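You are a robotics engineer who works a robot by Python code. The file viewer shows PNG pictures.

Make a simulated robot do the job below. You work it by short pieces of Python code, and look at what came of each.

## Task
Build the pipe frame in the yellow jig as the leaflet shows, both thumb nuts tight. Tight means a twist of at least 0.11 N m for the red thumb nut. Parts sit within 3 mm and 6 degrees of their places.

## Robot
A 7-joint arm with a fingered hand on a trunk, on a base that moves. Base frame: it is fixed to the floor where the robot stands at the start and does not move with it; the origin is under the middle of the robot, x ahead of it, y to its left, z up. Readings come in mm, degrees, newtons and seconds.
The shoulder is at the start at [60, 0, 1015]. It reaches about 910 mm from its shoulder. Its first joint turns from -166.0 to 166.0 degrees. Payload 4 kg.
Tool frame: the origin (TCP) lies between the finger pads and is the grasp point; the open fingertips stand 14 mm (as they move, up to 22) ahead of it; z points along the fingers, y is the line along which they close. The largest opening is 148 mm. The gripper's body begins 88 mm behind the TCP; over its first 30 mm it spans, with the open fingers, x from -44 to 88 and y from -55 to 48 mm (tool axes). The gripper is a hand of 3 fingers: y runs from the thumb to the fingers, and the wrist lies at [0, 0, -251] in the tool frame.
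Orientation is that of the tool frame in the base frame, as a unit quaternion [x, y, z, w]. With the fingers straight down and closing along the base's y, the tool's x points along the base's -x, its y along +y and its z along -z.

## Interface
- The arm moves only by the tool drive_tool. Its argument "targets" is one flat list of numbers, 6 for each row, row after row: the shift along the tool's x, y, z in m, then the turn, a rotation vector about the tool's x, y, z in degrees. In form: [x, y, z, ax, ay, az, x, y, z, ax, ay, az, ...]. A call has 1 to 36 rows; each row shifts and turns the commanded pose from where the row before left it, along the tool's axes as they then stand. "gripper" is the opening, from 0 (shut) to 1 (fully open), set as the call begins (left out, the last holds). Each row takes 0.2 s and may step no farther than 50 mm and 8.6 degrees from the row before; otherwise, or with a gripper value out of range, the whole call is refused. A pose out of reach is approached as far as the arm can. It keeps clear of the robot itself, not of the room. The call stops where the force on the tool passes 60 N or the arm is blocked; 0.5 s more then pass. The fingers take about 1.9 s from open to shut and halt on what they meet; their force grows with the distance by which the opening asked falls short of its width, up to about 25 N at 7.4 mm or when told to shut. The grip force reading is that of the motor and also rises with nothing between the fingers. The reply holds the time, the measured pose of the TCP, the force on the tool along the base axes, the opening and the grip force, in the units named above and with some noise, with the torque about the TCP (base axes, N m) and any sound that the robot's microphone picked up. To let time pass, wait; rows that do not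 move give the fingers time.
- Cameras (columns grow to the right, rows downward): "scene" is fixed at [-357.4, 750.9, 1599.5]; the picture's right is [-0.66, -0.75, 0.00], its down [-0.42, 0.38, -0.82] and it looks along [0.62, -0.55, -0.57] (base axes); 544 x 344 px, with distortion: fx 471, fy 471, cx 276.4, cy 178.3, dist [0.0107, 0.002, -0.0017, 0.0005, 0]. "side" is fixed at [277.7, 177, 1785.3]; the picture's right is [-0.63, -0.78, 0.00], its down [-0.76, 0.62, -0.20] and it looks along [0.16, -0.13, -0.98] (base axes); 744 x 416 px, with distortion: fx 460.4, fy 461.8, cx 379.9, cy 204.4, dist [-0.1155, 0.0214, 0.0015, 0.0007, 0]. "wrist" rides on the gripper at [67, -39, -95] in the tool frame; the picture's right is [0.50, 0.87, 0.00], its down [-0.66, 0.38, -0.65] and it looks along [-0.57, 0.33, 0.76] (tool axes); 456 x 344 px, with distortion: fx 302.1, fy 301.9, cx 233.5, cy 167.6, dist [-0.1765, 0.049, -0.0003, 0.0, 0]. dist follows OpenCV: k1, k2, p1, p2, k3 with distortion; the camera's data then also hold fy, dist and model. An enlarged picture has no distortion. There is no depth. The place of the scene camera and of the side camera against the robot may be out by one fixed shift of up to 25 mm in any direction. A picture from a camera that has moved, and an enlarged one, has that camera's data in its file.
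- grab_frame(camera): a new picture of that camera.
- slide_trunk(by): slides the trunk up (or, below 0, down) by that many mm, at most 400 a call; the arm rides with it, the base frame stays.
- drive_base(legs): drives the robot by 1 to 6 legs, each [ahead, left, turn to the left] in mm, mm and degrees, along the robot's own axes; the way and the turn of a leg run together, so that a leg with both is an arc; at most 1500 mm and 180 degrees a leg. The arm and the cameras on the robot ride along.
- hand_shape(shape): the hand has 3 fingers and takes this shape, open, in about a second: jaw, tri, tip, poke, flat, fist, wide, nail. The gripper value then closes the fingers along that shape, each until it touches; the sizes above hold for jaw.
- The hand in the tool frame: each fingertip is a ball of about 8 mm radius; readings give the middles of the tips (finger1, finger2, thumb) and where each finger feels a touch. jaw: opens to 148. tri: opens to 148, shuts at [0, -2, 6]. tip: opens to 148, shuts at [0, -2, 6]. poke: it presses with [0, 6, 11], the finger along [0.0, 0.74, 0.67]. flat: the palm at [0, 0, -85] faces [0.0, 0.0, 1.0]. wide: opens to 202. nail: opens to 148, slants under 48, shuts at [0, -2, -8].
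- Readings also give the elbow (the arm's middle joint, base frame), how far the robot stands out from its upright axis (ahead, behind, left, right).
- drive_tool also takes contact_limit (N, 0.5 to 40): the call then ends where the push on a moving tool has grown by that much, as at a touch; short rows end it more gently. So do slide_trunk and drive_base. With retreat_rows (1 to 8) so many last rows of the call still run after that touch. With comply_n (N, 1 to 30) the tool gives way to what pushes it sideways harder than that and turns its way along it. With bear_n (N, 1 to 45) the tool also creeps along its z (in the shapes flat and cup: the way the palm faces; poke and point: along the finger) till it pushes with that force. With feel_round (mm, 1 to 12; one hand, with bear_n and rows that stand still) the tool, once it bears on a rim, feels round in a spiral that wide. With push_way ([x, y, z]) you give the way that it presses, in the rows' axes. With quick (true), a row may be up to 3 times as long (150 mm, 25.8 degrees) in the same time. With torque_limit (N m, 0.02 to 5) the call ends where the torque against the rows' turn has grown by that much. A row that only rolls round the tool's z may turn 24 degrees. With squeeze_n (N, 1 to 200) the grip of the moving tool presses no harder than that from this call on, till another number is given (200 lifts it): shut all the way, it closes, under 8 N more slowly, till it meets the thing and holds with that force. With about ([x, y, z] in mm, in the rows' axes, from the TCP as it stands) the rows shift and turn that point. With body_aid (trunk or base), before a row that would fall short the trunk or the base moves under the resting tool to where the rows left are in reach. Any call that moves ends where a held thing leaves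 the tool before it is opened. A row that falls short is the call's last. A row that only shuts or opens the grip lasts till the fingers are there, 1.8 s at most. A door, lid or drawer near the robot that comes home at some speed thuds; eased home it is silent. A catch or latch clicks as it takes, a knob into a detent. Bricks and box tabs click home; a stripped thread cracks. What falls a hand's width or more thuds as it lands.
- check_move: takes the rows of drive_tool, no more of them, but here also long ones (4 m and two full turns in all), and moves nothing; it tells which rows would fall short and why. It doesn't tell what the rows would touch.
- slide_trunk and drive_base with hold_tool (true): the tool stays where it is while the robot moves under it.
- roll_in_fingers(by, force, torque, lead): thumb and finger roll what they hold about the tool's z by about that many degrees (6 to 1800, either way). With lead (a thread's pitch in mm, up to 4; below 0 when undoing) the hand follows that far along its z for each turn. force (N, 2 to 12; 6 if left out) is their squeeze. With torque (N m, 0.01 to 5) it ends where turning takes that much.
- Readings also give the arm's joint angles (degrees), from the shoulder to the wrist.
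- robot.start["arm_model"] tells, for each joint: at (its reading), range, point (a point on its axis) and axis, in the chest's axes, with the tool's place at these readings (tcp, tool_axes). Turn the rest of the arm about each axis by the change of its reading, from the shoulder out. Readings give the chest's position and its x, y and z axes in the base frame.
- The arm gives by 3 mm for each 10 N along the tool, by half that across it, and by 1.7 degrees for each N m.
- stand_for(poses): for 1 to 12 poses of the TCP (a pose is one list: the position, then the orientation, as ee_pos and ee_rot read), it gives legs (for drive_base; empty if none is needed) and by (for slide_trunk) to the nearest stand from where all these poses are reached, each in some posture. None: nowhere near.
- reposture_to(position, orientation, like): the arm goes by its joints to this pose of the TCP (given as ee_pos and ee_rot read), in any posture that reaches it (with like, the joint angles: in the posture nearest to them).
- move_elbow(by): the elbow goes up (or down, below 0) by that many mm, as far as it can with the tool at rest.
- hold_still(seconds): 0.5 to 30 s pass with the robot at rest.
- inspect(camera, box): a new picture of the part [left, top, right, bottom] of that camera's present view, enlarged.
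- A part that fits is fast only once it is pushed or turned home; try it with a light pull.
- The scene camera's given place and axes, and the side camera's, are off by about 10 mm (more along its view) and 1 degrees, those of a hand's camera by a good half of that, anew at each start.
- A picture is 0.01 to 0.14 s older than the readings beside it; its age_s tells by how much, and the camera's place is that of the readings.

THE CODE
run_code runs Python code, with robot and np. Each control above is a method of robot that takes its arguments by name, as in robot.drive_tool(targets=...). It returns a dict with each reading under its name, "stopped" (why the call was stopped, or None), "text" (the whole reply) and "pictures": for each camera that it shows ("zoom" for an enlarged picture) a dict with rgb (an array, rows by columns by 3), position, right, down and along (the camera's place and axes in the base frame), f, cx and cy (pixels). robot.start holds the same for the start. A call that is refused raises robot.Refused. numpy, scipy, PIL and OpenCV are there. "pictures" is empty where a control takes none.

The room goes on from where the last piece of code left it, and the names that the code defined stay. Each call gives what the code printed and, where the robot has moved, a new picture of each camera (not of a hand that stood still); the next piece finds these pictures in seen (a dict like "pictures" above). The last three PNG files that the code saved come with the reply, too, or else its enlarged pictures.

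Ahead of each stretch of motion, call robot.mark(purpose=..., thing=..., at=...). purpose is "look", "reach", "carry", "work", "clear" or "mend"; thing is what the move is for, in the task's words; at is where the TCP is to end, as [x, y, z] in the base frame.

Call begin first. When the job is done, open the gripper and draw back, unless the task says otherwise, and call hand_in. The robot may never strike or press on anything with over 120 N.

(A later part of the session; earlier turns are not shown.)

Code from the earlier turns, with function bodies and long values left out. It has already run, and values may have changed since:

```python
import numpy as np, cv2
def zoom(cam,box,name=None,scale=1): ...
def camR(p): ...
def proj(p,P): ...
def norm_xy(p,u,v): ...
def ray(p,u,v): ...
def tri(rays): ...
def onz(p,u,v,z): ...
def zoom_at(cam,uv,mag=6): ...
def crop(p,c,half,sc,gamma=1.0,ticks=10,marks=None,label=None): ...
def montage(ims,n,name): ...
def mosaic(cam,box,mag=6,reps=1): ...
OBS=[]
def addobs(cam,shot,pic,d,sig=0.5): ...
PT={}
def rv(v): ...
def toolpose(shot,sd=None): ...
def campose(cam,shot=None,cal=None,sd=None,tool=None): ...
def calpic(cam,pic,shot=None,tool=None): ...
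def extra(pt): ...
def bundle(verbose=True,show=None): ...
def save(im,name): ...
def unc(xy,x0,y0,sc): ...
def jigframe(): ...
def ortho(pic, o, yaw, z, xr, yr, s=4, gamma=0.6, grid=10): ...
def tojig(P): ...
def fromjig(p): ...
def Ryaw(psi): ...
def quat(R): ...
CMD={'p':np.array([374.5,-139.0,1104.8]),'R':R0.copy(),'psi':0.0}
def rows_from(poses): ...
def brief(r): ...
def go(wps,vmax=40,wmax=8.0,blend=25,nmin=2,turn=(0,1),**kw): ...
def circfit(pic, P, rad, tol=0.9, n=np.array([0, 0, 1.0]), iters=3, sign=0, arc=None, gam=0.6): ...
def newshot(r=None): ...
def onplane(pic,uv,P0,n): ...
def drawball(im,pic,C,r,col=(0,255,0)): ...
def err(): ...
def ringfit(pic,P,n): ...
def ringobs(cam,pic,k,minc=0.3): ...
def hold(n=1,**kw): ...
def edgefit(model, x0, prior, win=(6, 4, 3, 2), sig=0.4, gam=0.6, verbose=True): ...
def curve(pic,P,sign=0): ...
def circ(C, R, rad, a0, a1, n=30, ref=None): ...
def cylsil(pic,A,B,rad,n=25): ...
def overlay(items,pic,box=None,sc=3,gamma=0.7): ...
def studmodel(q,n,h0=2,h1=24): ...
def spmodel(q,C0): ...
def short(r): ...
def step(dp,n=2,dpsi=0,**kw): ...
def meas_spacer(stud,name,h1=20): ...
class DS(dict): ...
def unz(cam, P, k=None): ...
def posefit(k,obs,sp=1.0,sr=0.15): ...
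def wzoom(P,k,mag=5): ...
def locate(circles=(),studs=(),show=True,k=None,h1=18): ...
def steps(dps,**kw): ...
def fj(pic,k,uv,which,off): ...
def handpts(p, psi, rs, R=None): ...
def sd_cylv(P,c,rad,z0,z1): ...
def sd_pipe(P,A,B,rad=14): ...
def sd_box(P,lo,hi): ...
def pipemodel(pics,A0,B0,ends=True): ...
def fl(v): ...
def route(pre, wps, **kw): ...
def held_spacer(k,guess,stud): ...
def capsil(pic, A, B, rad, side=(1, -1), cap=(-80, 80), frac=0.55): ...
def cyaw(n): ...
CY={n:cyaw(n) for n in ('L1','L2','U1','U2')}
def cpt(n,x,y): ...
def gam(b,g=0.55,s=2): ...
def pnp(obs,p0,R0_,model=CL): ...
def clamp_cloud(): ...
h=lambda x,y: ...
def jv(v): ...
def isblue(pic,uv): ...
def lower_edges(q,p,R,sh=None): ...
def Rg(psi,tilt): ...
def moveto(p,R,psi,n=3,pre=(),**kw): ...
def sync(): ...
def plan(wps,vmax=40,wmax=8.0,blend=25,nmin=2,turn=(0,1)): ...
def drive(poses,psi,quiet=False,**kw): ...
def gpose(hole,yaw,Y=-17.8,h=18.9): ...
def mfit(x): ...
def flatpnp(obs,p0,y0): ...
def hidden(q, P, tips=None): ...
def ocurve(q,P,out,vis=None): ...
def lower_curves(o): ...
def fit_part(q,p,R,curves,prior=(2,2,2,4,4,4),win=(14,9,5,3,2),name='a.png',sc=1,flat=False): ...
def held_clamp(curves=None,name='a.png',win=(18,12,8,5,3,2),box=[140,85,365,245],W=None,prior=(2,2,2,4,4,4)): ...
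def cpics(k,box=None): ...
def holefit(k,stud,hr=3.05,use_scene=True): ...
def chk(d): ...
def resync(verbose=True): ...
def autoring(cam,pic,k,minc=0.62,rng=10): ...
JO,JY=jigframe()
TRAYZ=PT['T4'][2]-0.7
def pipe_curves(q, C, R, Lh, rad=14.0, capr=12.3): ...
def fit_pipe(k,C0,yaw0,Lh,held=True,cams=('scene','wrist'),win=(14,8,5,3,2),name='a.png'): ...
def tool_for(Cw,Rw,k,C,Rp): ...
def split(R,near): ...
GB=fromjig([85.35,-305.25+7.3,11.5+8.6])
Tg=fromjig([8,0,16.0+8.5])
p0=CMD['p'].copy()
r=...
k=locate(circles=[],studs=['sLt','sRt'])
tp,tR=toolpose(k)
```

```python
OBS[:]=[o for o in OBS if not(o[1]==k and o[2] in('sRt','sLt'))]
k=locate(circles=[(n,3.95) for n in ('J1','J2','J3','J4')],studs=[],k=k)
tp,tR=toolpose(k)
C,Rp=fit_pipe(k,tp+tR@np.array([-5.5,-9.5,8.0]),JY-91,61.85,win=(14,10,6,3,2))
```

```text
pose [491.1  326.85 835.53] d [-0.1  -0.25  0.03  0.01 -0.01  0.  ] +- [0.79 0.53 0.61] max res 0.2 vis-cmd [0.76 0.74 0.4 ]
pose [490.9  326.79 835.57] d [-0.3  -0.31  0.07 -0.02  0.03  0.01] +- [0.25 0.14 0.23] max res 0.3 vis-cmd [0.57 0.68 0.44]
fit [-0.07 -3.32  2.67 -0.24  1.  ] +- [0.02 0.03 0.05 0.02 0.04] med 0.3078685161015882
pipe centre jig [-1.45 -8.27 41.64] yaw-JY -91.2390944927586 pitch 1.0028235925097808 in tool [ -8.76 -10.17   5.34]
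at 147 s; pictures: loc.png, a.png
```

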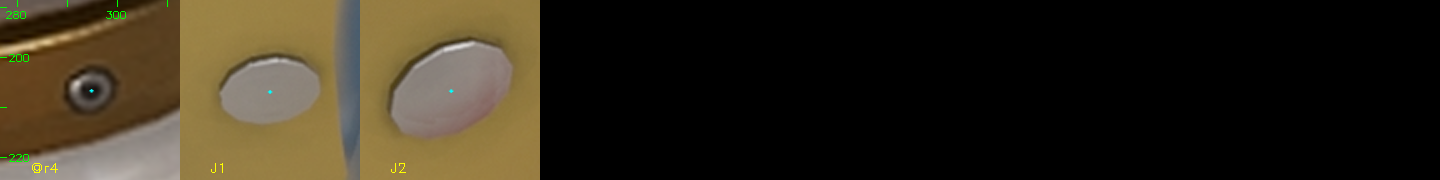

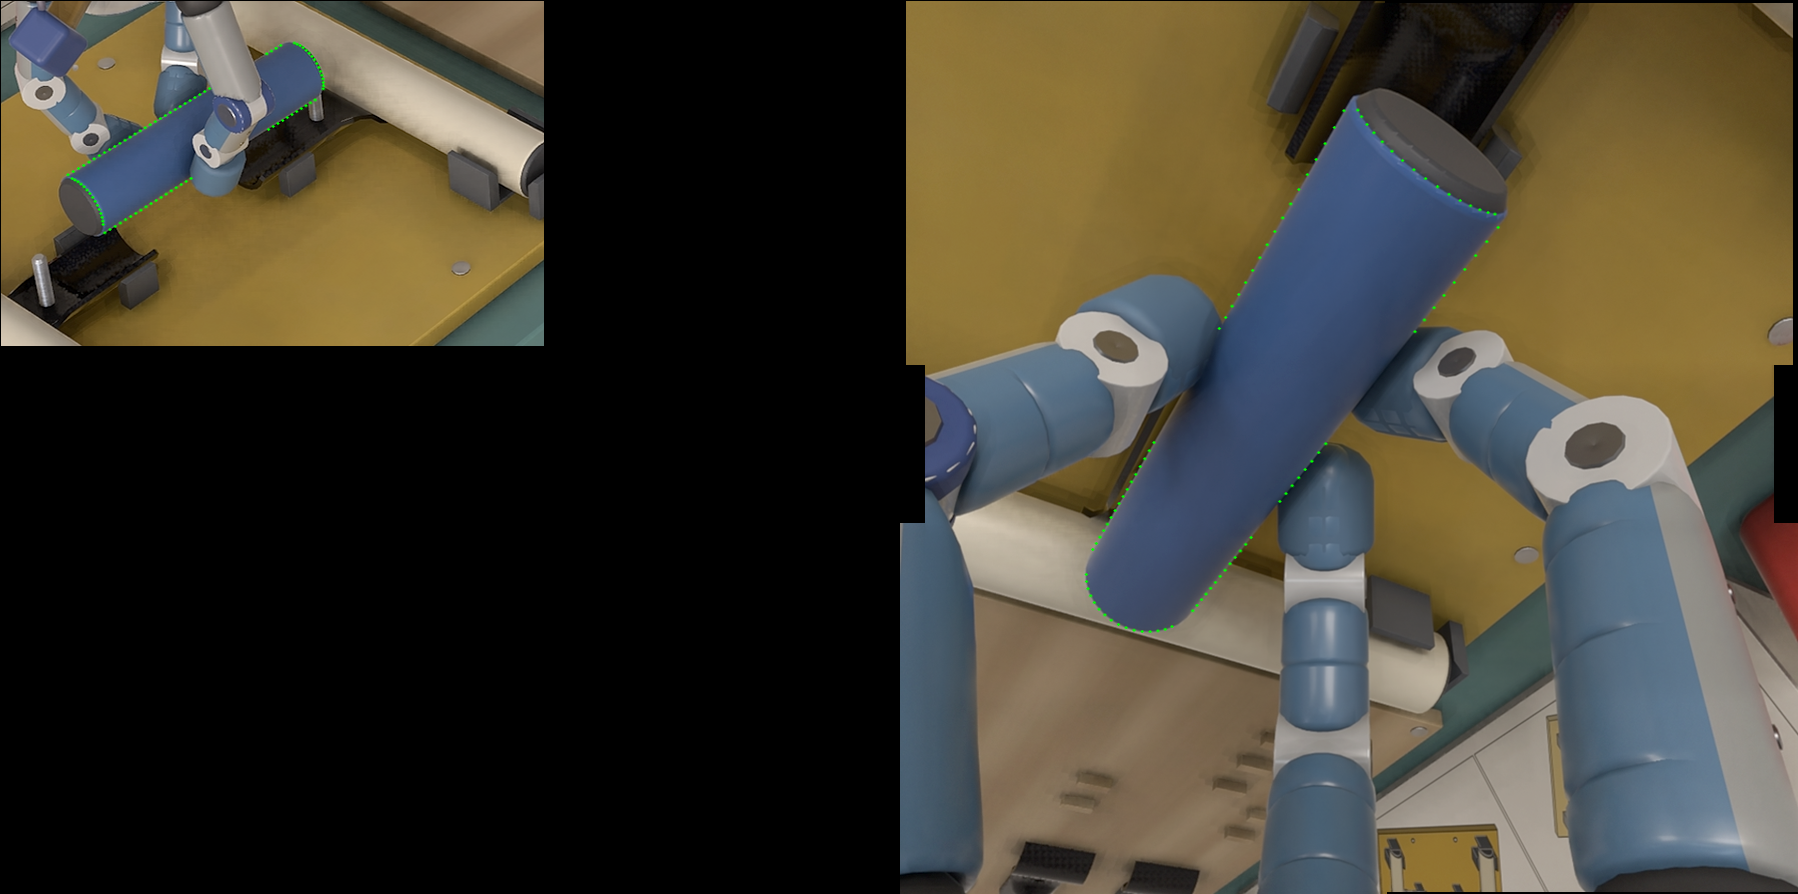

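```python
T,R,c_t,R_t=tool_for(fromjig([0,0,25]),rv([0,0,JY-90]),k,C,Rp)
psi,tl=split(R,JY-90); print(T,T-CMD['p'],psi,tl)
p0=CMD['p'].copy()
poses=[(p0+(T-p0)*[.3,.3,.12],R),(p0+(T-p0)*[.75,.75,.4],R),(p0+(T-p0)*[1,1,.7],R),(p0+(T-p0)*[1,1,.9],R),(T,R)]
r=drive(poses,psi,quiet=True); short(r)
k=locate(circles=[(n,3.95) for n in ('J1','J2')],studs=[],show=False)
tp,tR=toolpose(k)
C,Rp=fit_pipe(k,tp+tR@c_t,JY-90,61.85,win=(10,6,3,2))
```

```text
[490.64 335.45 818.77] [  0.31   9.34 -16.35] -78.36393880157391 [ 0.08 -1.18  0.  ]
stopped None | pos [489.5, 336.3, 818.7] cmd [490.64 335.45 818.77] | F [0.1, 0.1, -0.2] | w 30.3 g 6.6 | tips [[8.4, 9.3, 4.2], [-16.4, 9.9, 3.8], [-0.6, -29.0, 6.2]] touch [[9.0, 4.1, 6.0], [-16.2, 3.3, 3.2], [0.7, -24.1, 5.0]]
pose [489.74 336.29 819.03] d [ 0.24 -0.01  0.33  0.    0.02 -0.  ] +- [0.8  0.52 0.63] max res 0.3 vis-cmd [-0.9   0.83  0.26]
pose [489.93 336.01 818.78] d [ 0.43 -0.29  0.08 -0.04  0.06 -0.02] +- [0.26 0.14 0.23] max res 0.4 vis-cmd [-0.71  0.56  0.01]
fit [-0.03  0.12  0.16  0.21  0.17] +- [0.02 0.03 0.05 0.02 0.05] med 0.2527310483881208
pipe centre jig [-0.61  0.78 25.2 ] yaw-JY -89.79295183878428 pitch 0.17492716300929803 in tool [ -8.64 -10.18   5.18]
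at 148 s; pictures: scene, wrist, side, a.png
```

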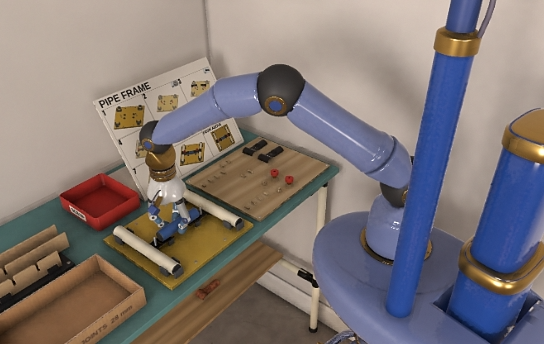

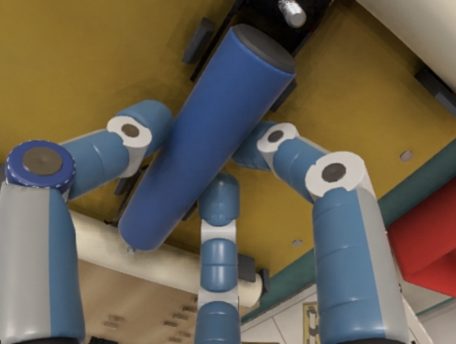

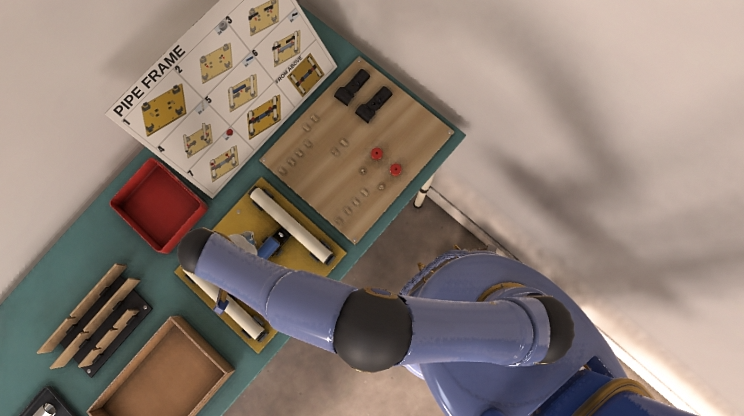

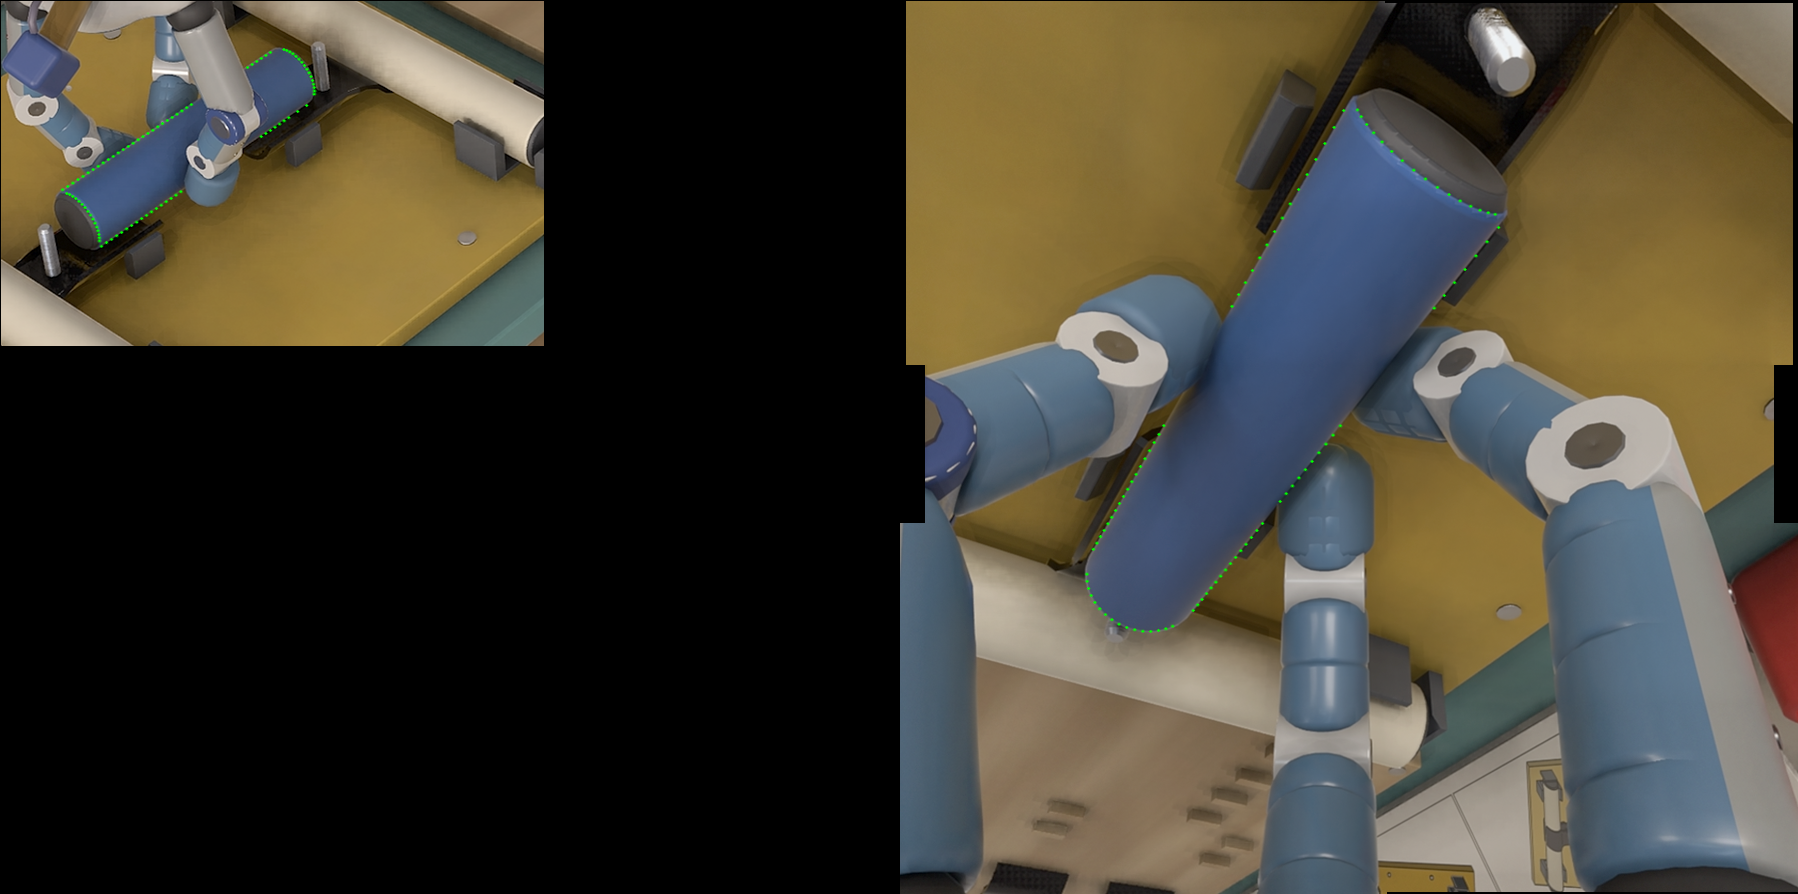

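```python
r=steps([jv([0.4,-0.6,-2]),[0,0,-2.2],[0,0,-2],[0,0,-1.5],[0,0,-1.2],[0,0,-0.8]],contact_limit=2.5)
k=locate(circles=[(n,3.95) for n in ('J1','J2')],studs=[],show=False)
tp,tR=toolpose(k)
C,Rp=fit_pipe(k,tp+tR@c_t,JY-90,61.85,win=(10,6,3,2))
```

```text
stopped stopped in row 6: the force on the tool changed by as much as was asked; the commanded pose now lies on the row's line, as far along as the tool got | pos [491.7, 335.4, 810.5] cmd [491.7 335.4 810.5] | F [-0.3, 0.2, 0.3] | w 30.5 g 6.4 | tips [[8.4, 9.3, 4.2], [-17.2, 10.0, 4.5], [-0.6, -29.0, 6.2]] touch [[9.1, 4.7, 5.0], [-16.0, 3.3, 2.9], [0.4, -23.9, 5.2]]
   > stopped in row 6: the force on the tool changed by as much as was asked; the commanded pose now lies on the row's line, as far along as the tool got
pose [490.89 335.18 809.55] d [-0.81 -0.22 -0.95  0.01 -0.06  0.01] +- [0.87 0.54 0.69] max res 0.9 vis-cmd [-0.81 -0.22 -0.95]
pose [491.11 334.79 809.36] d [-0.59 -0.61 -1.14 -0.07 -0.04 -0.04] +- [0.25 0.14 0.22] max res 1.1 vis-cmd [-0.59 -0.61 -1.14]
fit [-0.2  -0.16  0.23  0.13 -0.04] +- [0.02 0.03 0.05 0.02 0.04] med 0.25657817983870823
pipe centre jig [ 0.13 -0.88 15.84] yaw-JY -89.86721245114877 pitch -0.04006461619058595 in tool [ -8.88 -10.4    5.12]
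at 150 s; pictures: scene, wrist, side, a.png
```

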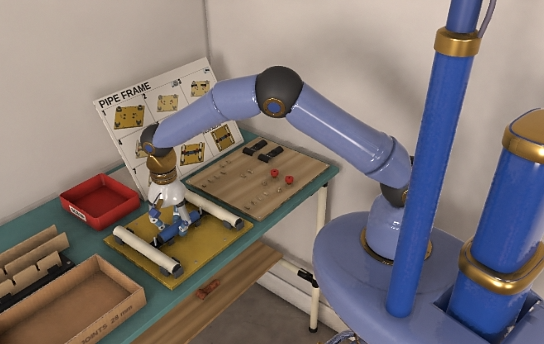

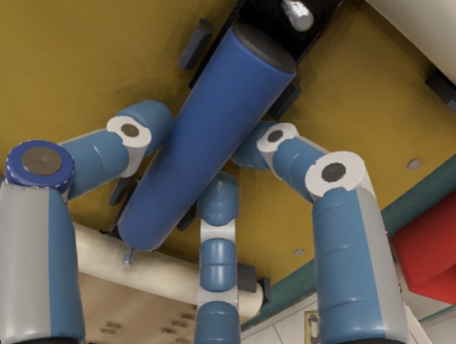

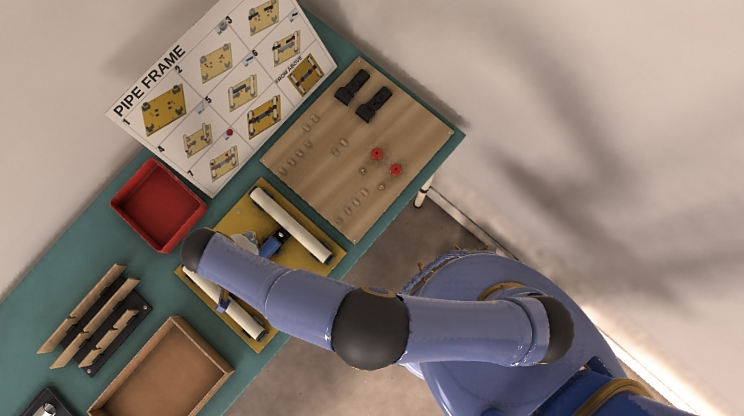

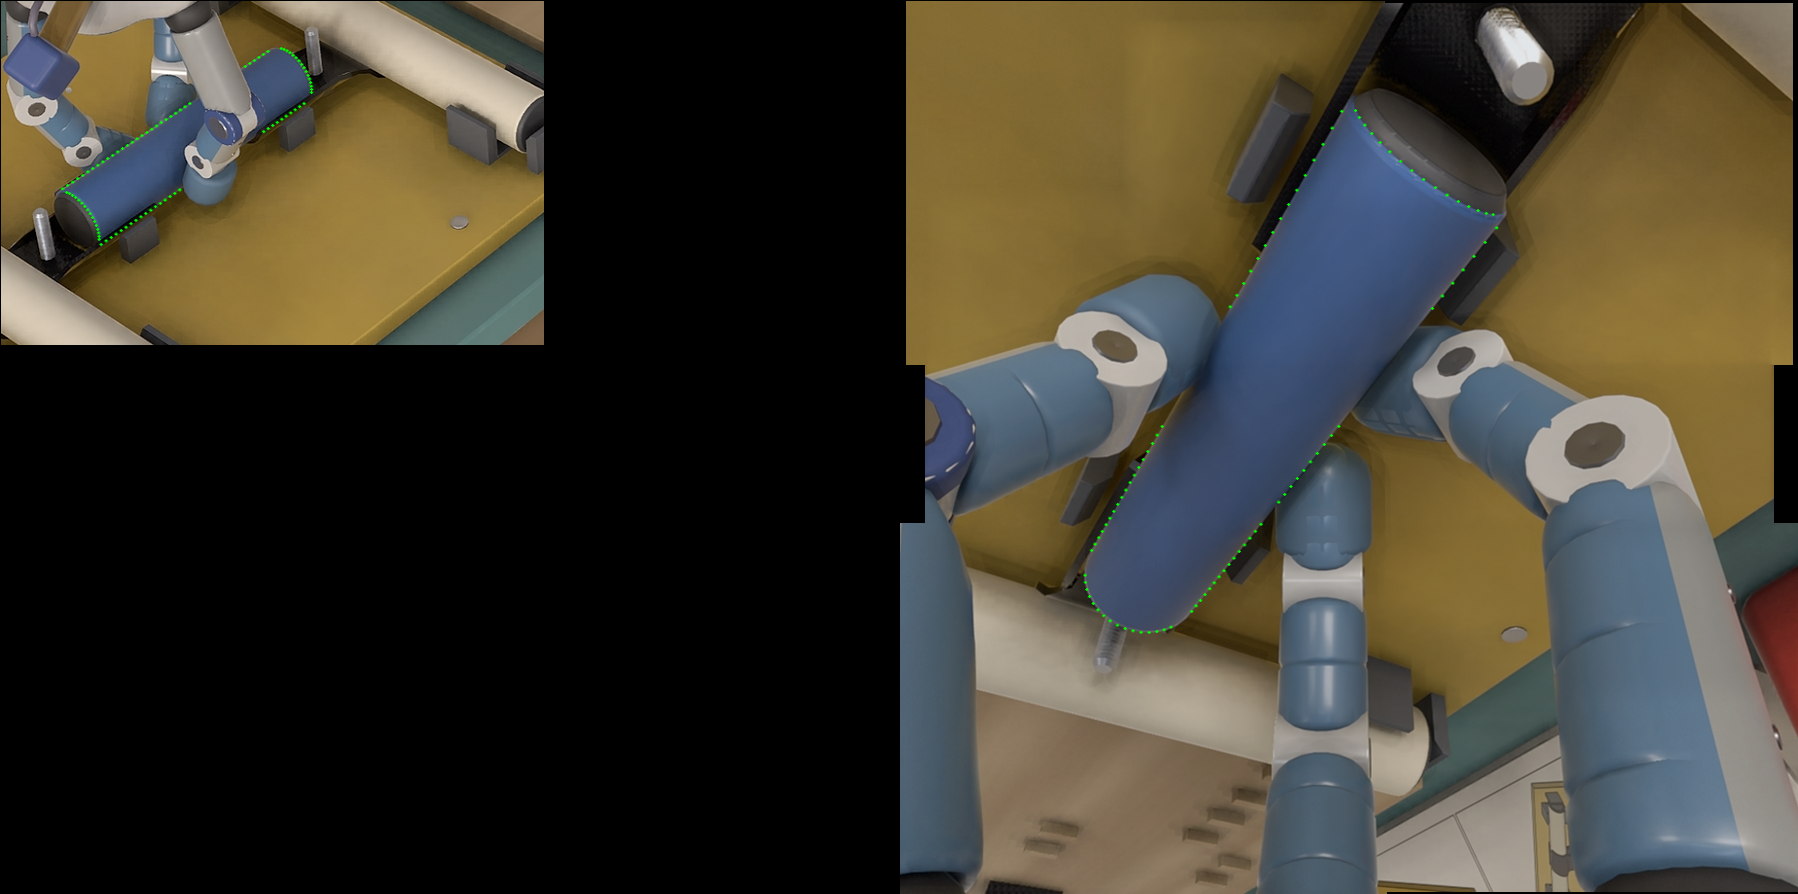

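```python
resync()
robot.mark(purpose="clear",thing="blue pipe",at=list(CMD['p']+jv([-3,-5,48])))
r=steps([[0,0,0],jv([-1.5,0,0.3]),jv([-1.5,-3.5,1.5]),jv([0,-1.5,5]),[0,0,10],[0,0,15],[0,0,16]],gripper=45/148)
k=locate(circles=[(n,3.95) for n in ('J1','J2')],studs=[],show=False)
C,Rp=fit_pipe(k,fromjig([0,-0.8,16]),JY-90,61.85,win=(10,6,3,2))
```

```text
resync [-0.62 -0.48 -0.87] [ 0.06 -0.04  0.04] rms 0.38
stopped None | pos [491.2, 329.5, 856.0] cmd [489.   329.47 857.43] | F [-0.3, -0.8, -0.9] | w 44.8 g 0.0 | tips [[27.2, 15.0, 6.2], [-26.7, 15.7, 6.0], [0.1, -30.0, 6.6]] touch None
pose [490.6  329.16 855.39] d [-0.6  -0.34 -0.61  0.02 -0.04  0.01] +- [0.84 0.54 0.63] max res 0.6 vis-cmd [ 1.6  -0.32 -2.03]
pose [490.18 329.14 855.58] d [-1.02 -0.36 -0.42 -0.03  0.   -0.01] +- [0.28 0.15 0.26] max res 1.0 vis-cmd [ 1.19 -0.33 -1.85]
fit [ 0.25 -0.21  0.02  0.29  0.23] +- [0.02 0.03 0.06 0.03 0.05] med 0.2819773181966131
pipe centre jig [ 0.21 -1.05 16.02] yaw-JY -89.71017028976034 pitch 0.23151211840327954 in tool [-2.72 -8.1  51.03]
at 153 s; pictures: scene, wrist, side, a.png
```

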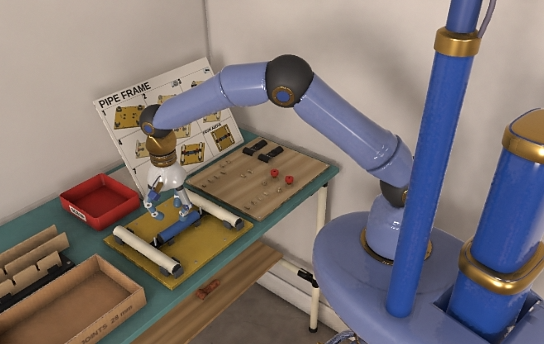

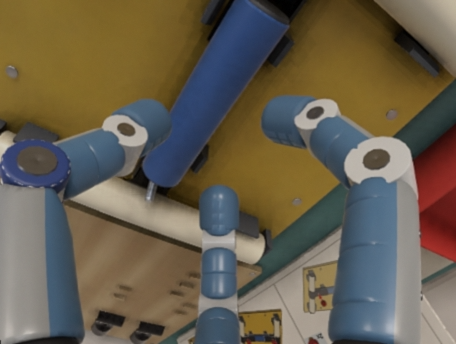

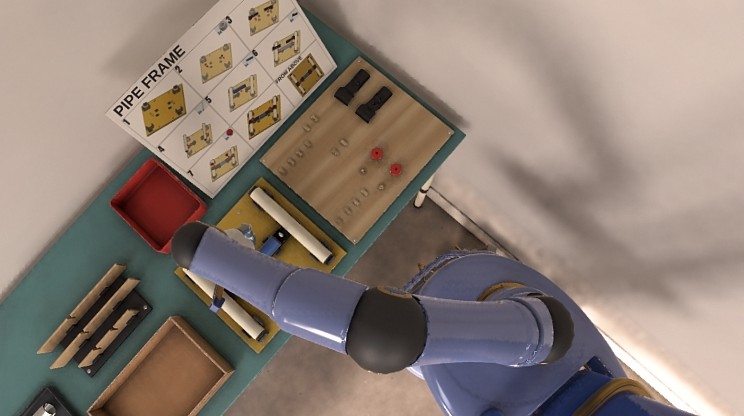

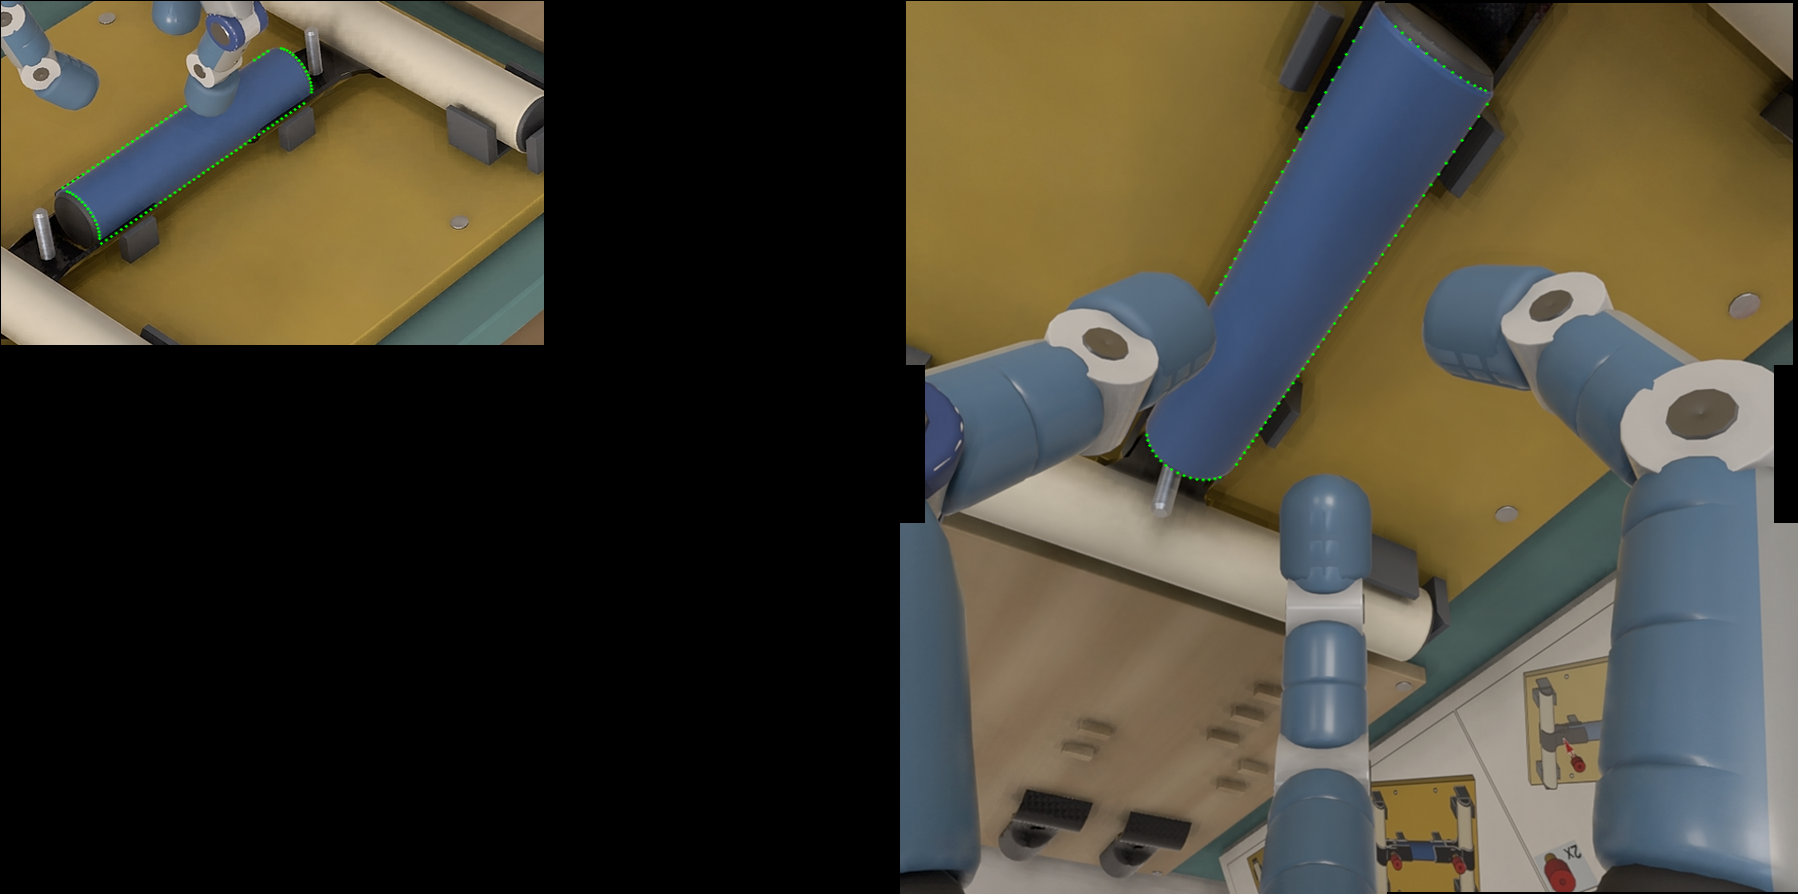

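```python
u=np.array([unz('scene',PT[n]) for n in ('U1','U2')]); c=u.mean(0)
Ms=mosaic('scene',[c[0]-45,c[1]-28,c[0]+45,c[1]+28],reps=4); qs=calpic('scene',Ms)
im=crop(Ms,proj(qs,(PT['U1']+PT['U2'])/2)[0],150,5,0.45)
u=np.array([unz('side',PT[n]) for n in ('U1','U2')]); c=u.mean(0)
Md=mosaic('side',[c[0]-62,c[1]-34,c[0]+62,c[1]+34],reps=4); qd=calpic('side',Md)
save(im[250:1250],'a.png'); save(crop(Md,proj(qd,(PT['U1']+PT['U2'])/2)[0],200,4,0.45)[150:1450],'b.png')
print([ (j['range'],j['at']) for j in robot.start['arm_model']['joints']] if 'joints' in robot.start['arm_model'] else robot.start['arm_model'])
print(tojig(PT['U1']),tojig(PT['U2']))
```

```text
{'at': [-7.23, -3.54, -29.43, 99.03, -1.75, 84.06, -111.96], 'range': [[-164.0, 164.0], [-84.0, 118.0], [-147.0, 147.0], [2.0, 147.0], [-164.0, 164.0], [-115.0, 115.0], [-172.0, 172.0]], 'point': [[60.0, 0.0, -161.7], [60.0, 0.0, 0.2], [53.8, -0.8, 101.0], [73.1, -16.5, 338.1], [171.7, -57.4, 363.7], [374.5, -139.2, 340.9], [374.5, -139.2, 270.9]], 'axis': [[0.0, 0.0, -1.0], [-0.1259, 0.992, 0.0], [-0.0613, -0.0078, 0.9981], [0.3768, 0.9258, 0.0304], [0.9224, -0.372, -0.1035], [0.374, 0.9274, 0.0], [-0.0001, 0.0, -1.0]], 'slides': [False, False, False, False, False, False, False], 'tcp': [374.5, -139.2, 90.3], 'tool_axes': [[-1.0, 0.0001, 0.0001], [0.0001, 1.0, 0.0], [-0.0001, 0.0, -1.0]]}
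[  49.9  -433.83    3.28] [ 116.25 -433.56    3.25]
at 153 s; pictures: a.png, b.png
```

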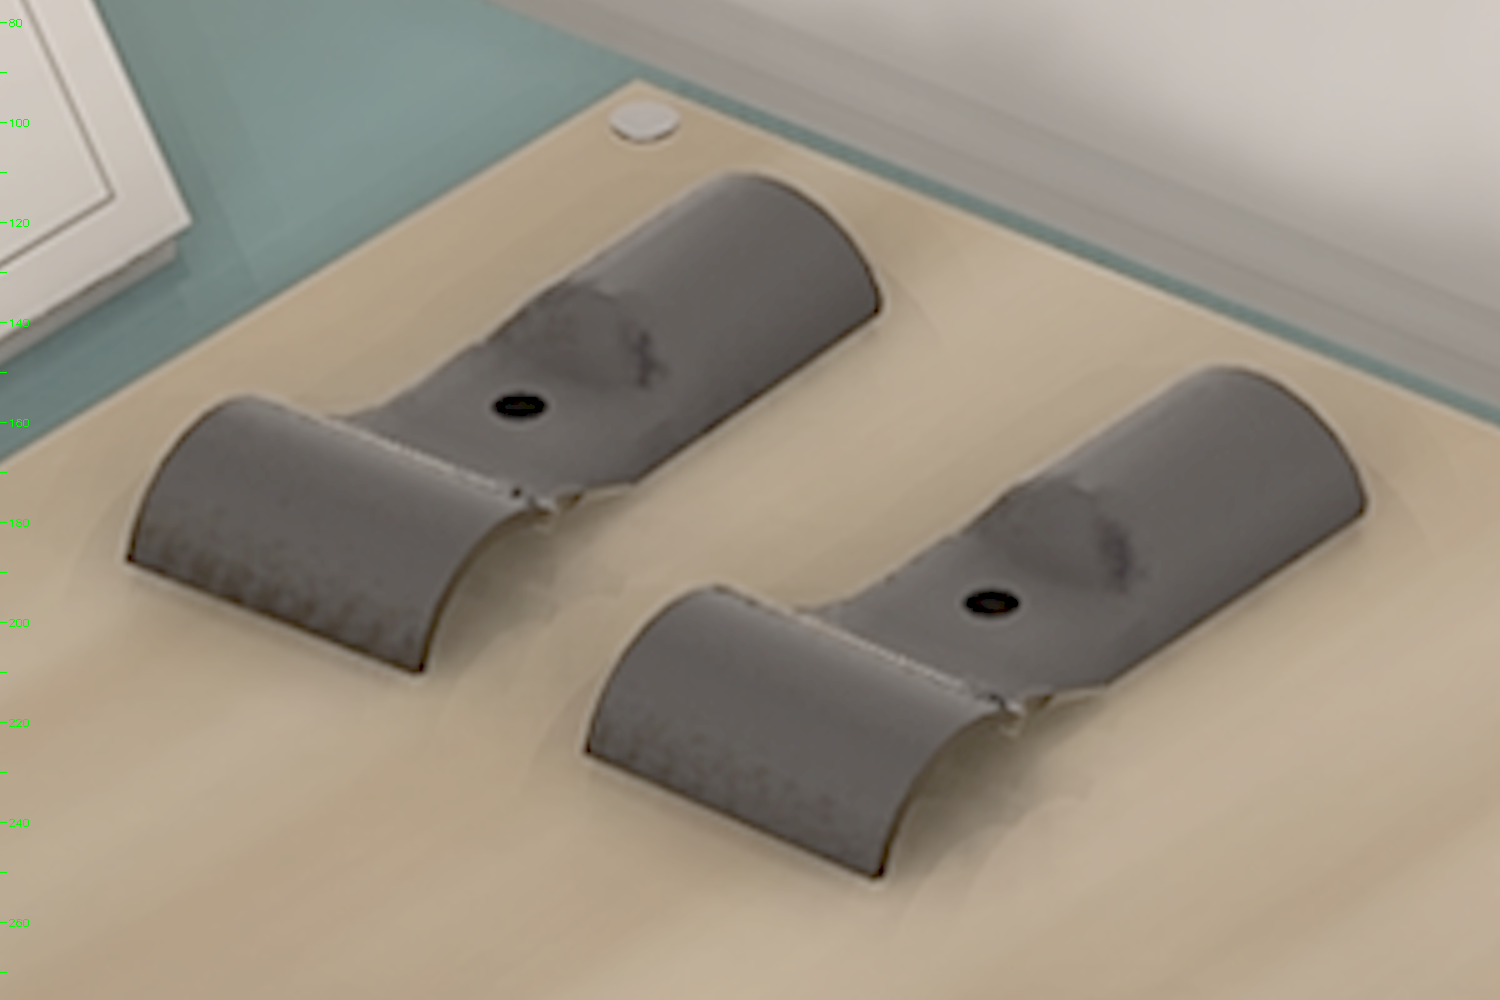

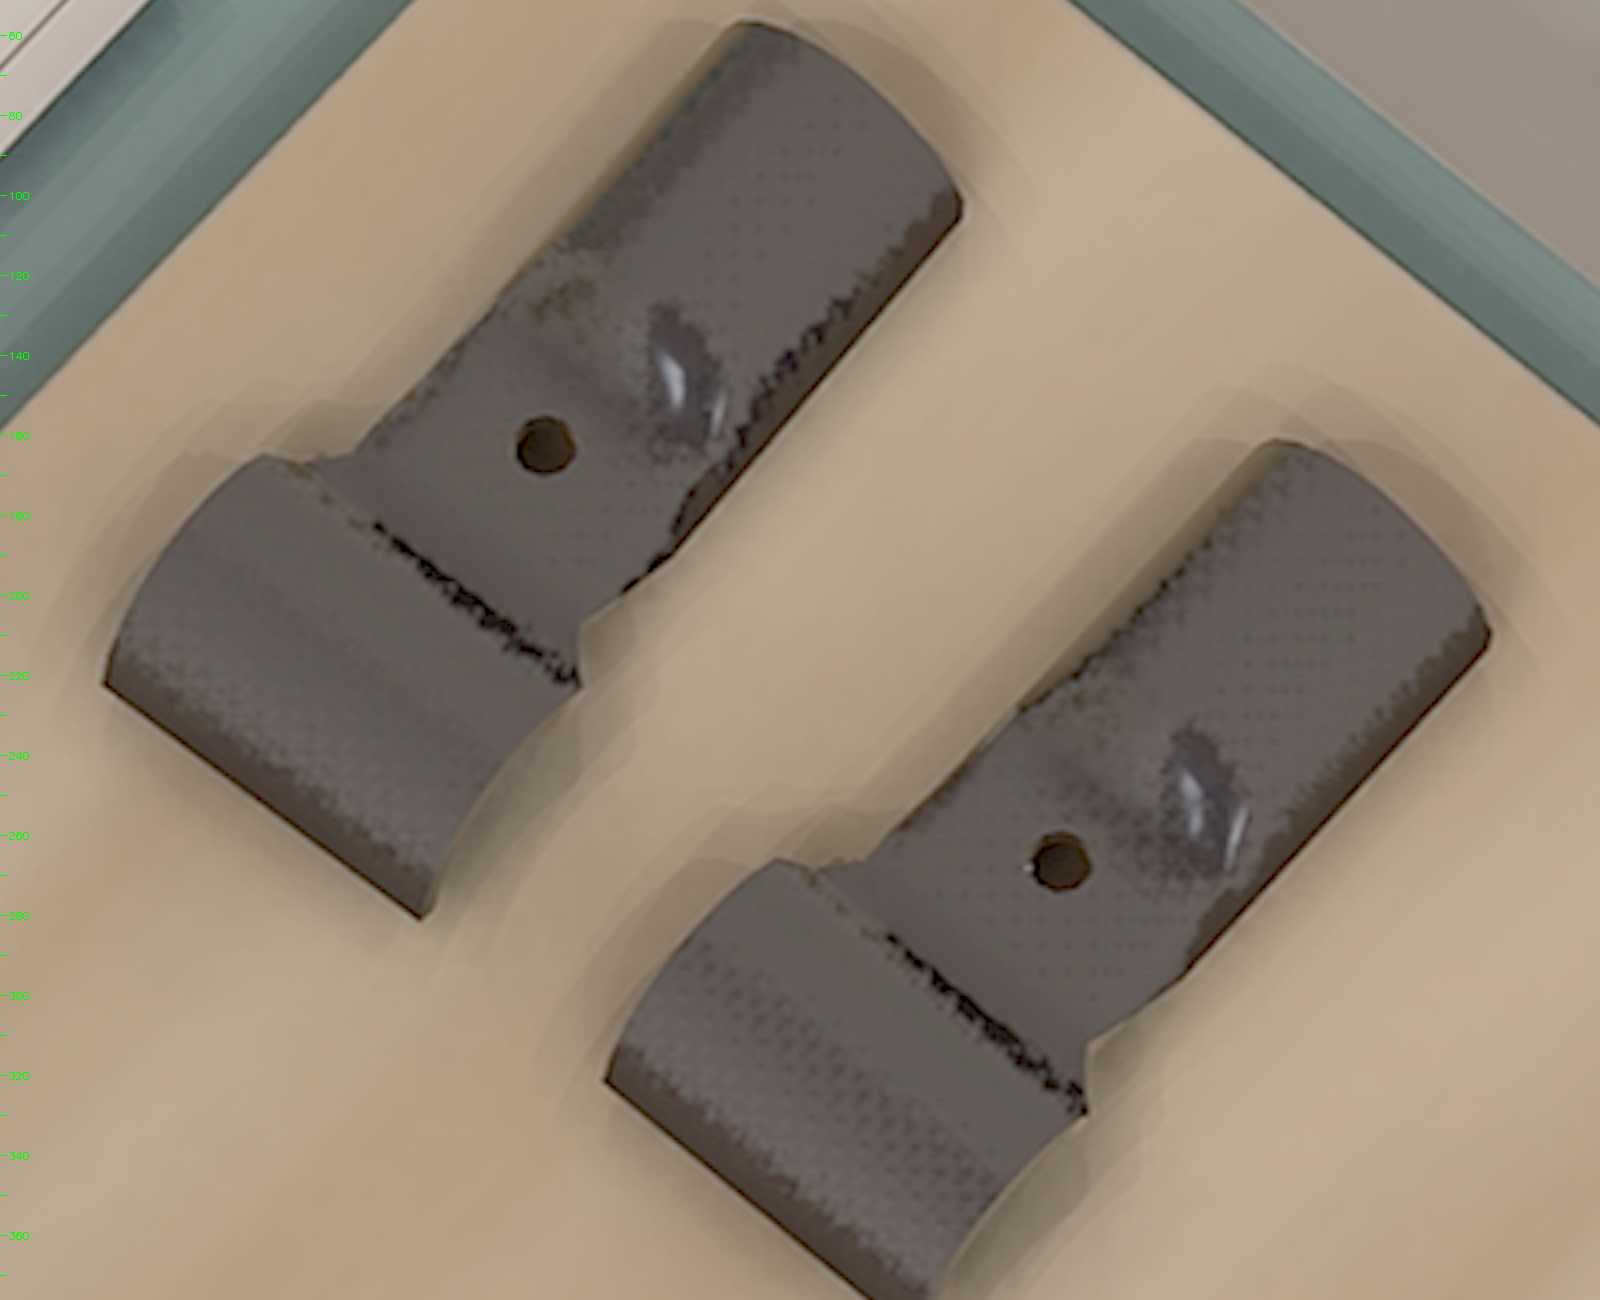

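```python
mid=(PT['U1']+PT['U2'])/2
cs=np.round(proj(qs,mid)[0]).astype(int); cd=np.round(proj(qd,mid)[0]).astype(int)
fs=lambda x,y:(cs[0]-150+(x-2)/5,cs[1]-150+(y+250-2)/5); fd=lambda x,y:(cd[0]-200+(x-1.5)/4,cd[1]-200+(y+150-1.5)/4)
pts={'U1':{'hole':((992,604),(1060,861)),'lipfar':((586,750),(605,1080)),'sadnear':((1003,706),(1087,1112)),'notch':((1043,697),(1087,1043)),'rimstart':((1110,683),(1185,975)),'slvnear':((1365,510),(1492,637)),'notchfar':((835,606),(866,860))},
'U2':{'hole':((520,406),(546,444)),'lipfar':((127,559),(104,684)),'lipnear':((422,670),(425,917)),'sadnear':((535,504),(581,686)),'notch':((572,494),(580,628)),'rimstart':((637,481),(672,555)),'slvnear':((880,308),(963,211)),'notchfar':((375,411),(352,455))}}
for n,d in pts.items():
    for nm,(a,b) in d.items():
        out=tri([ray(qs,*fs(*a)),ray(qd,*fd(*b))]); P=out[0] if isinstance(out,tuple) else out
        L=rv([0,0,CY[n]]).T@(P-PT[n]); L[2]=P[2]-TRAYZ; print(n,nm,L,out[1:] if isinstance(out,tuple) else '')
```

```text
U1 hole [ 0.11 -0.13  5.28] ([0.05448780054127097, 0.05448780054124399],)
U1 lipfar [19.73 44.33  1.1 ] ([0.02006841230467847, 0.020068412304620455],)
U1 sadnear [-18.97  19.67   9.51] ([1.2895594276161042, 1.2895594276159554],)
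U1 notch [-14.97  11.62   5.2 ] ([1.0085062346160416, 1.0085062346161144],)
U1 rimstart [-15.62  -0.55   1.2 ] ([0.03297393268618364, 0.032973932686125015],)
U1 slvnear [-14.8  -46.79   0.44] ([0.26723444948608327, 0.26723444948597286],)
U1 notchfar [13.48 11.62  5.65] ([0.885752282654919, 0.885752282654895],)
U2 hole [ 0.11 -0.19  5.4 ] ([0.1287491719010538, 0.12874917190120833],)
U2 lipfar [19.88 44.38  1.03] ([0.059284635792207455, 0.059284635792073756],)
U2 lipnear [-20.1   44.03   1.13] ([0.10589065419496323, 0.10589065419497053],)
U2 sadnear [-18.48  19.32   8.97] ([1.324425692939537, 1.3244256929395424],)
U2 notch [-15.48  12.47   5.95] ([0.8493205825392042, 0.8493205825391371],)
U2 rimstart [-15.64  -0.13   1.36] ([0.08997423166097475, 0.08997423166102737],)
U2 slvnear [-15.28 -46.12   1.01] ([0.2214638028155296, 0.22146380281543093],)
U2 notchfar [12.69 11.86  6.44] ([1.336681735920947, 1.336681735920792],)
at 153 s; pictures: none, as the robot has not moved
```

```python
def upose(n,Y=22.0,hh=3.0):
    T=PT[n]+rv([0,0,CY[n]])@np.array([0,Y,0]); T[2]=TRAYZ+hh; return T
GU=upose('U1')
robot.mark(purpose="reach",thing="first upper clamp half",at=list(GU))
last=robot.hand_shape(shape='nail'); short(last)
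p0=CMD['p'].copy()
r=route([],[np.r_[p0[:2]+jv([5,-40,0])[:2],864],np.r_[GU[:2],858],(GU+[0,0,27],CY['U1']-180,0)],vmax=38,blend=30,turn=(0.02,0.9),gripper=48/148,squeeze_n=5)
print(r['text'])
```

```text
stopped None | pos [490.9, 329.5, 856.0] cmd [489.   329.47 857.43] | F [-0.2, -0.4, 0.3] | w 138.6 g 0.0 | tips [[70.3, 42.0, 6.1], [-69.7, 41.1, 5.5], [-0.1, -80.0, 7.2]] touch None
15 rows
stopped None | pos [604.7, -70.8, 818.3] cmd [603.66 -72.02 816.27] | F [0.4, 0.9, 0.3] | w 48.3 g 0.0 | tips [[27.4, 16.2, -7.4], [-28.2, 15.6, -7.8], [0.2, -31.2, -8.5]] touch None
joints [-15.3, 50.9, -37.5, 80.2, 33.0, 60.1, 51.5]
t: 157.5
ee_pos: [604.7, -70.8, 818.3]
ee_rot: [0.996, 0.088, -0.001, 0.0]
force: [0.4, 0.9, 0.3]
ft_torque: [-0.01, 0.01, 0.03]
width: 48.3
grasp_force: 0.0
shape: nail
fingertips: [[27.4, 16.2, -7.4], [-28.2, 15.6, -7.8], [0.2, -31.2, -8.5]]
joint angles: [-15.3, 50.9, -37.5, 80.2, 33.0, 60.1, 51.5]
elbow: [335.5, 52.5, 1205.3]
joints allow a turn about the tool's z of: [140.0, -280.0]
trunk travel left (down, up): [-450.0, 140.0]
robot x, y, heading: [1.9, 1.6, -0.1]
stands out: [691.0, 350.0, 329.0, 315.0]
chest position: [-0.3, -0.3, 1015.1]
chest axes: [[1.0, 0.0, -0.0003], [0.0, 1.0, 0.0], [0.0003, 0.0, 1.0]]
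at 157 s; pictures: scene, wrist, side
```

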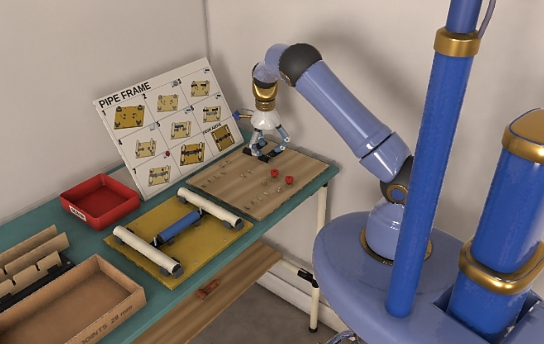

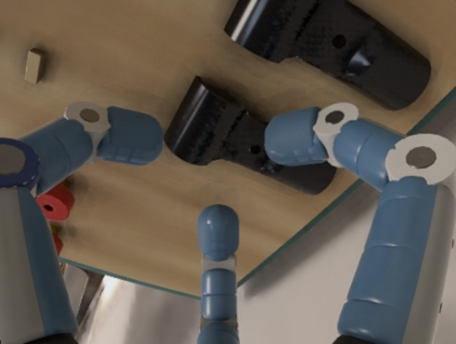

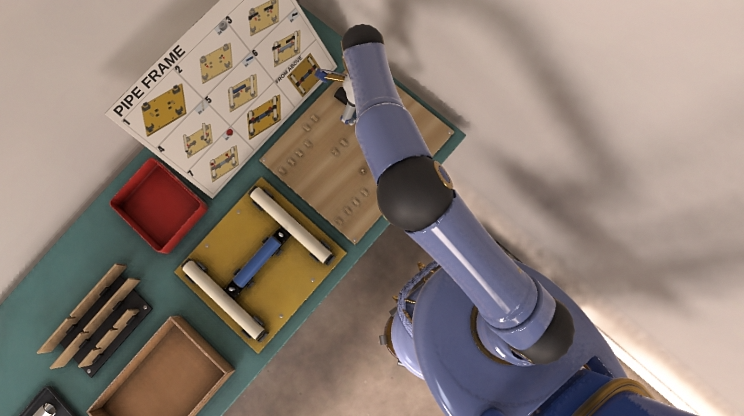

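```python
k=locate(circles=[('U1',3.15),('U2',3.15)],studs=[])
tp,tR=toolpose(k); print('U1 in tool',tR.T@(PT['U1']-tp))
Wm=mosaic('wrist',[50,20,400,290],mag=4); qw=calpic('wrist',Wm,k)
tips=np.array([tp+tR@np.array(t) for t in last['fingertips']])
im=gam(Wm['rgb'],0.6,1).copy()
for u in proj(qw,tips): cv2.circle(im,(int(u[0]),int(u[1])),4,(0,255,0),-1)
print(im.shape); save(im[:,:1990],'a.png')
u=unz('scene',tp); Ms2=mosaic('scene',[u[0]-45,u[1]-28,u[0]+45,u[1]+28],reps=3); qs2=calpic('scene',Ms2)
save(crop(Ms2,proj(qs2,tp)[0],130,6,0.55,marks=proj(qs2,tips))[150:1400],'b.png')
```

```text
pose [604.75 -70.8  818.37] d [ 0.05 -0.    0.07  0.    0.   -0.  ] +- [0.75 0.67 0.53] max res 0.1 vis-cmd [1.09 1.22 2.1 ]
pose [604.43 -70.8  818.44] d [-0.27 -0.    0.14 -0.03  0.04 -0.06] +- [0.07 0.13 0.19] max res 0.4 vis-cmd [0.77 1.22 2.16]
U1 in tool [-0.86 23.07 26.53]
(1099, 1421, 3)
at 157 s; pictures: loc.png, a.png, b.png
```

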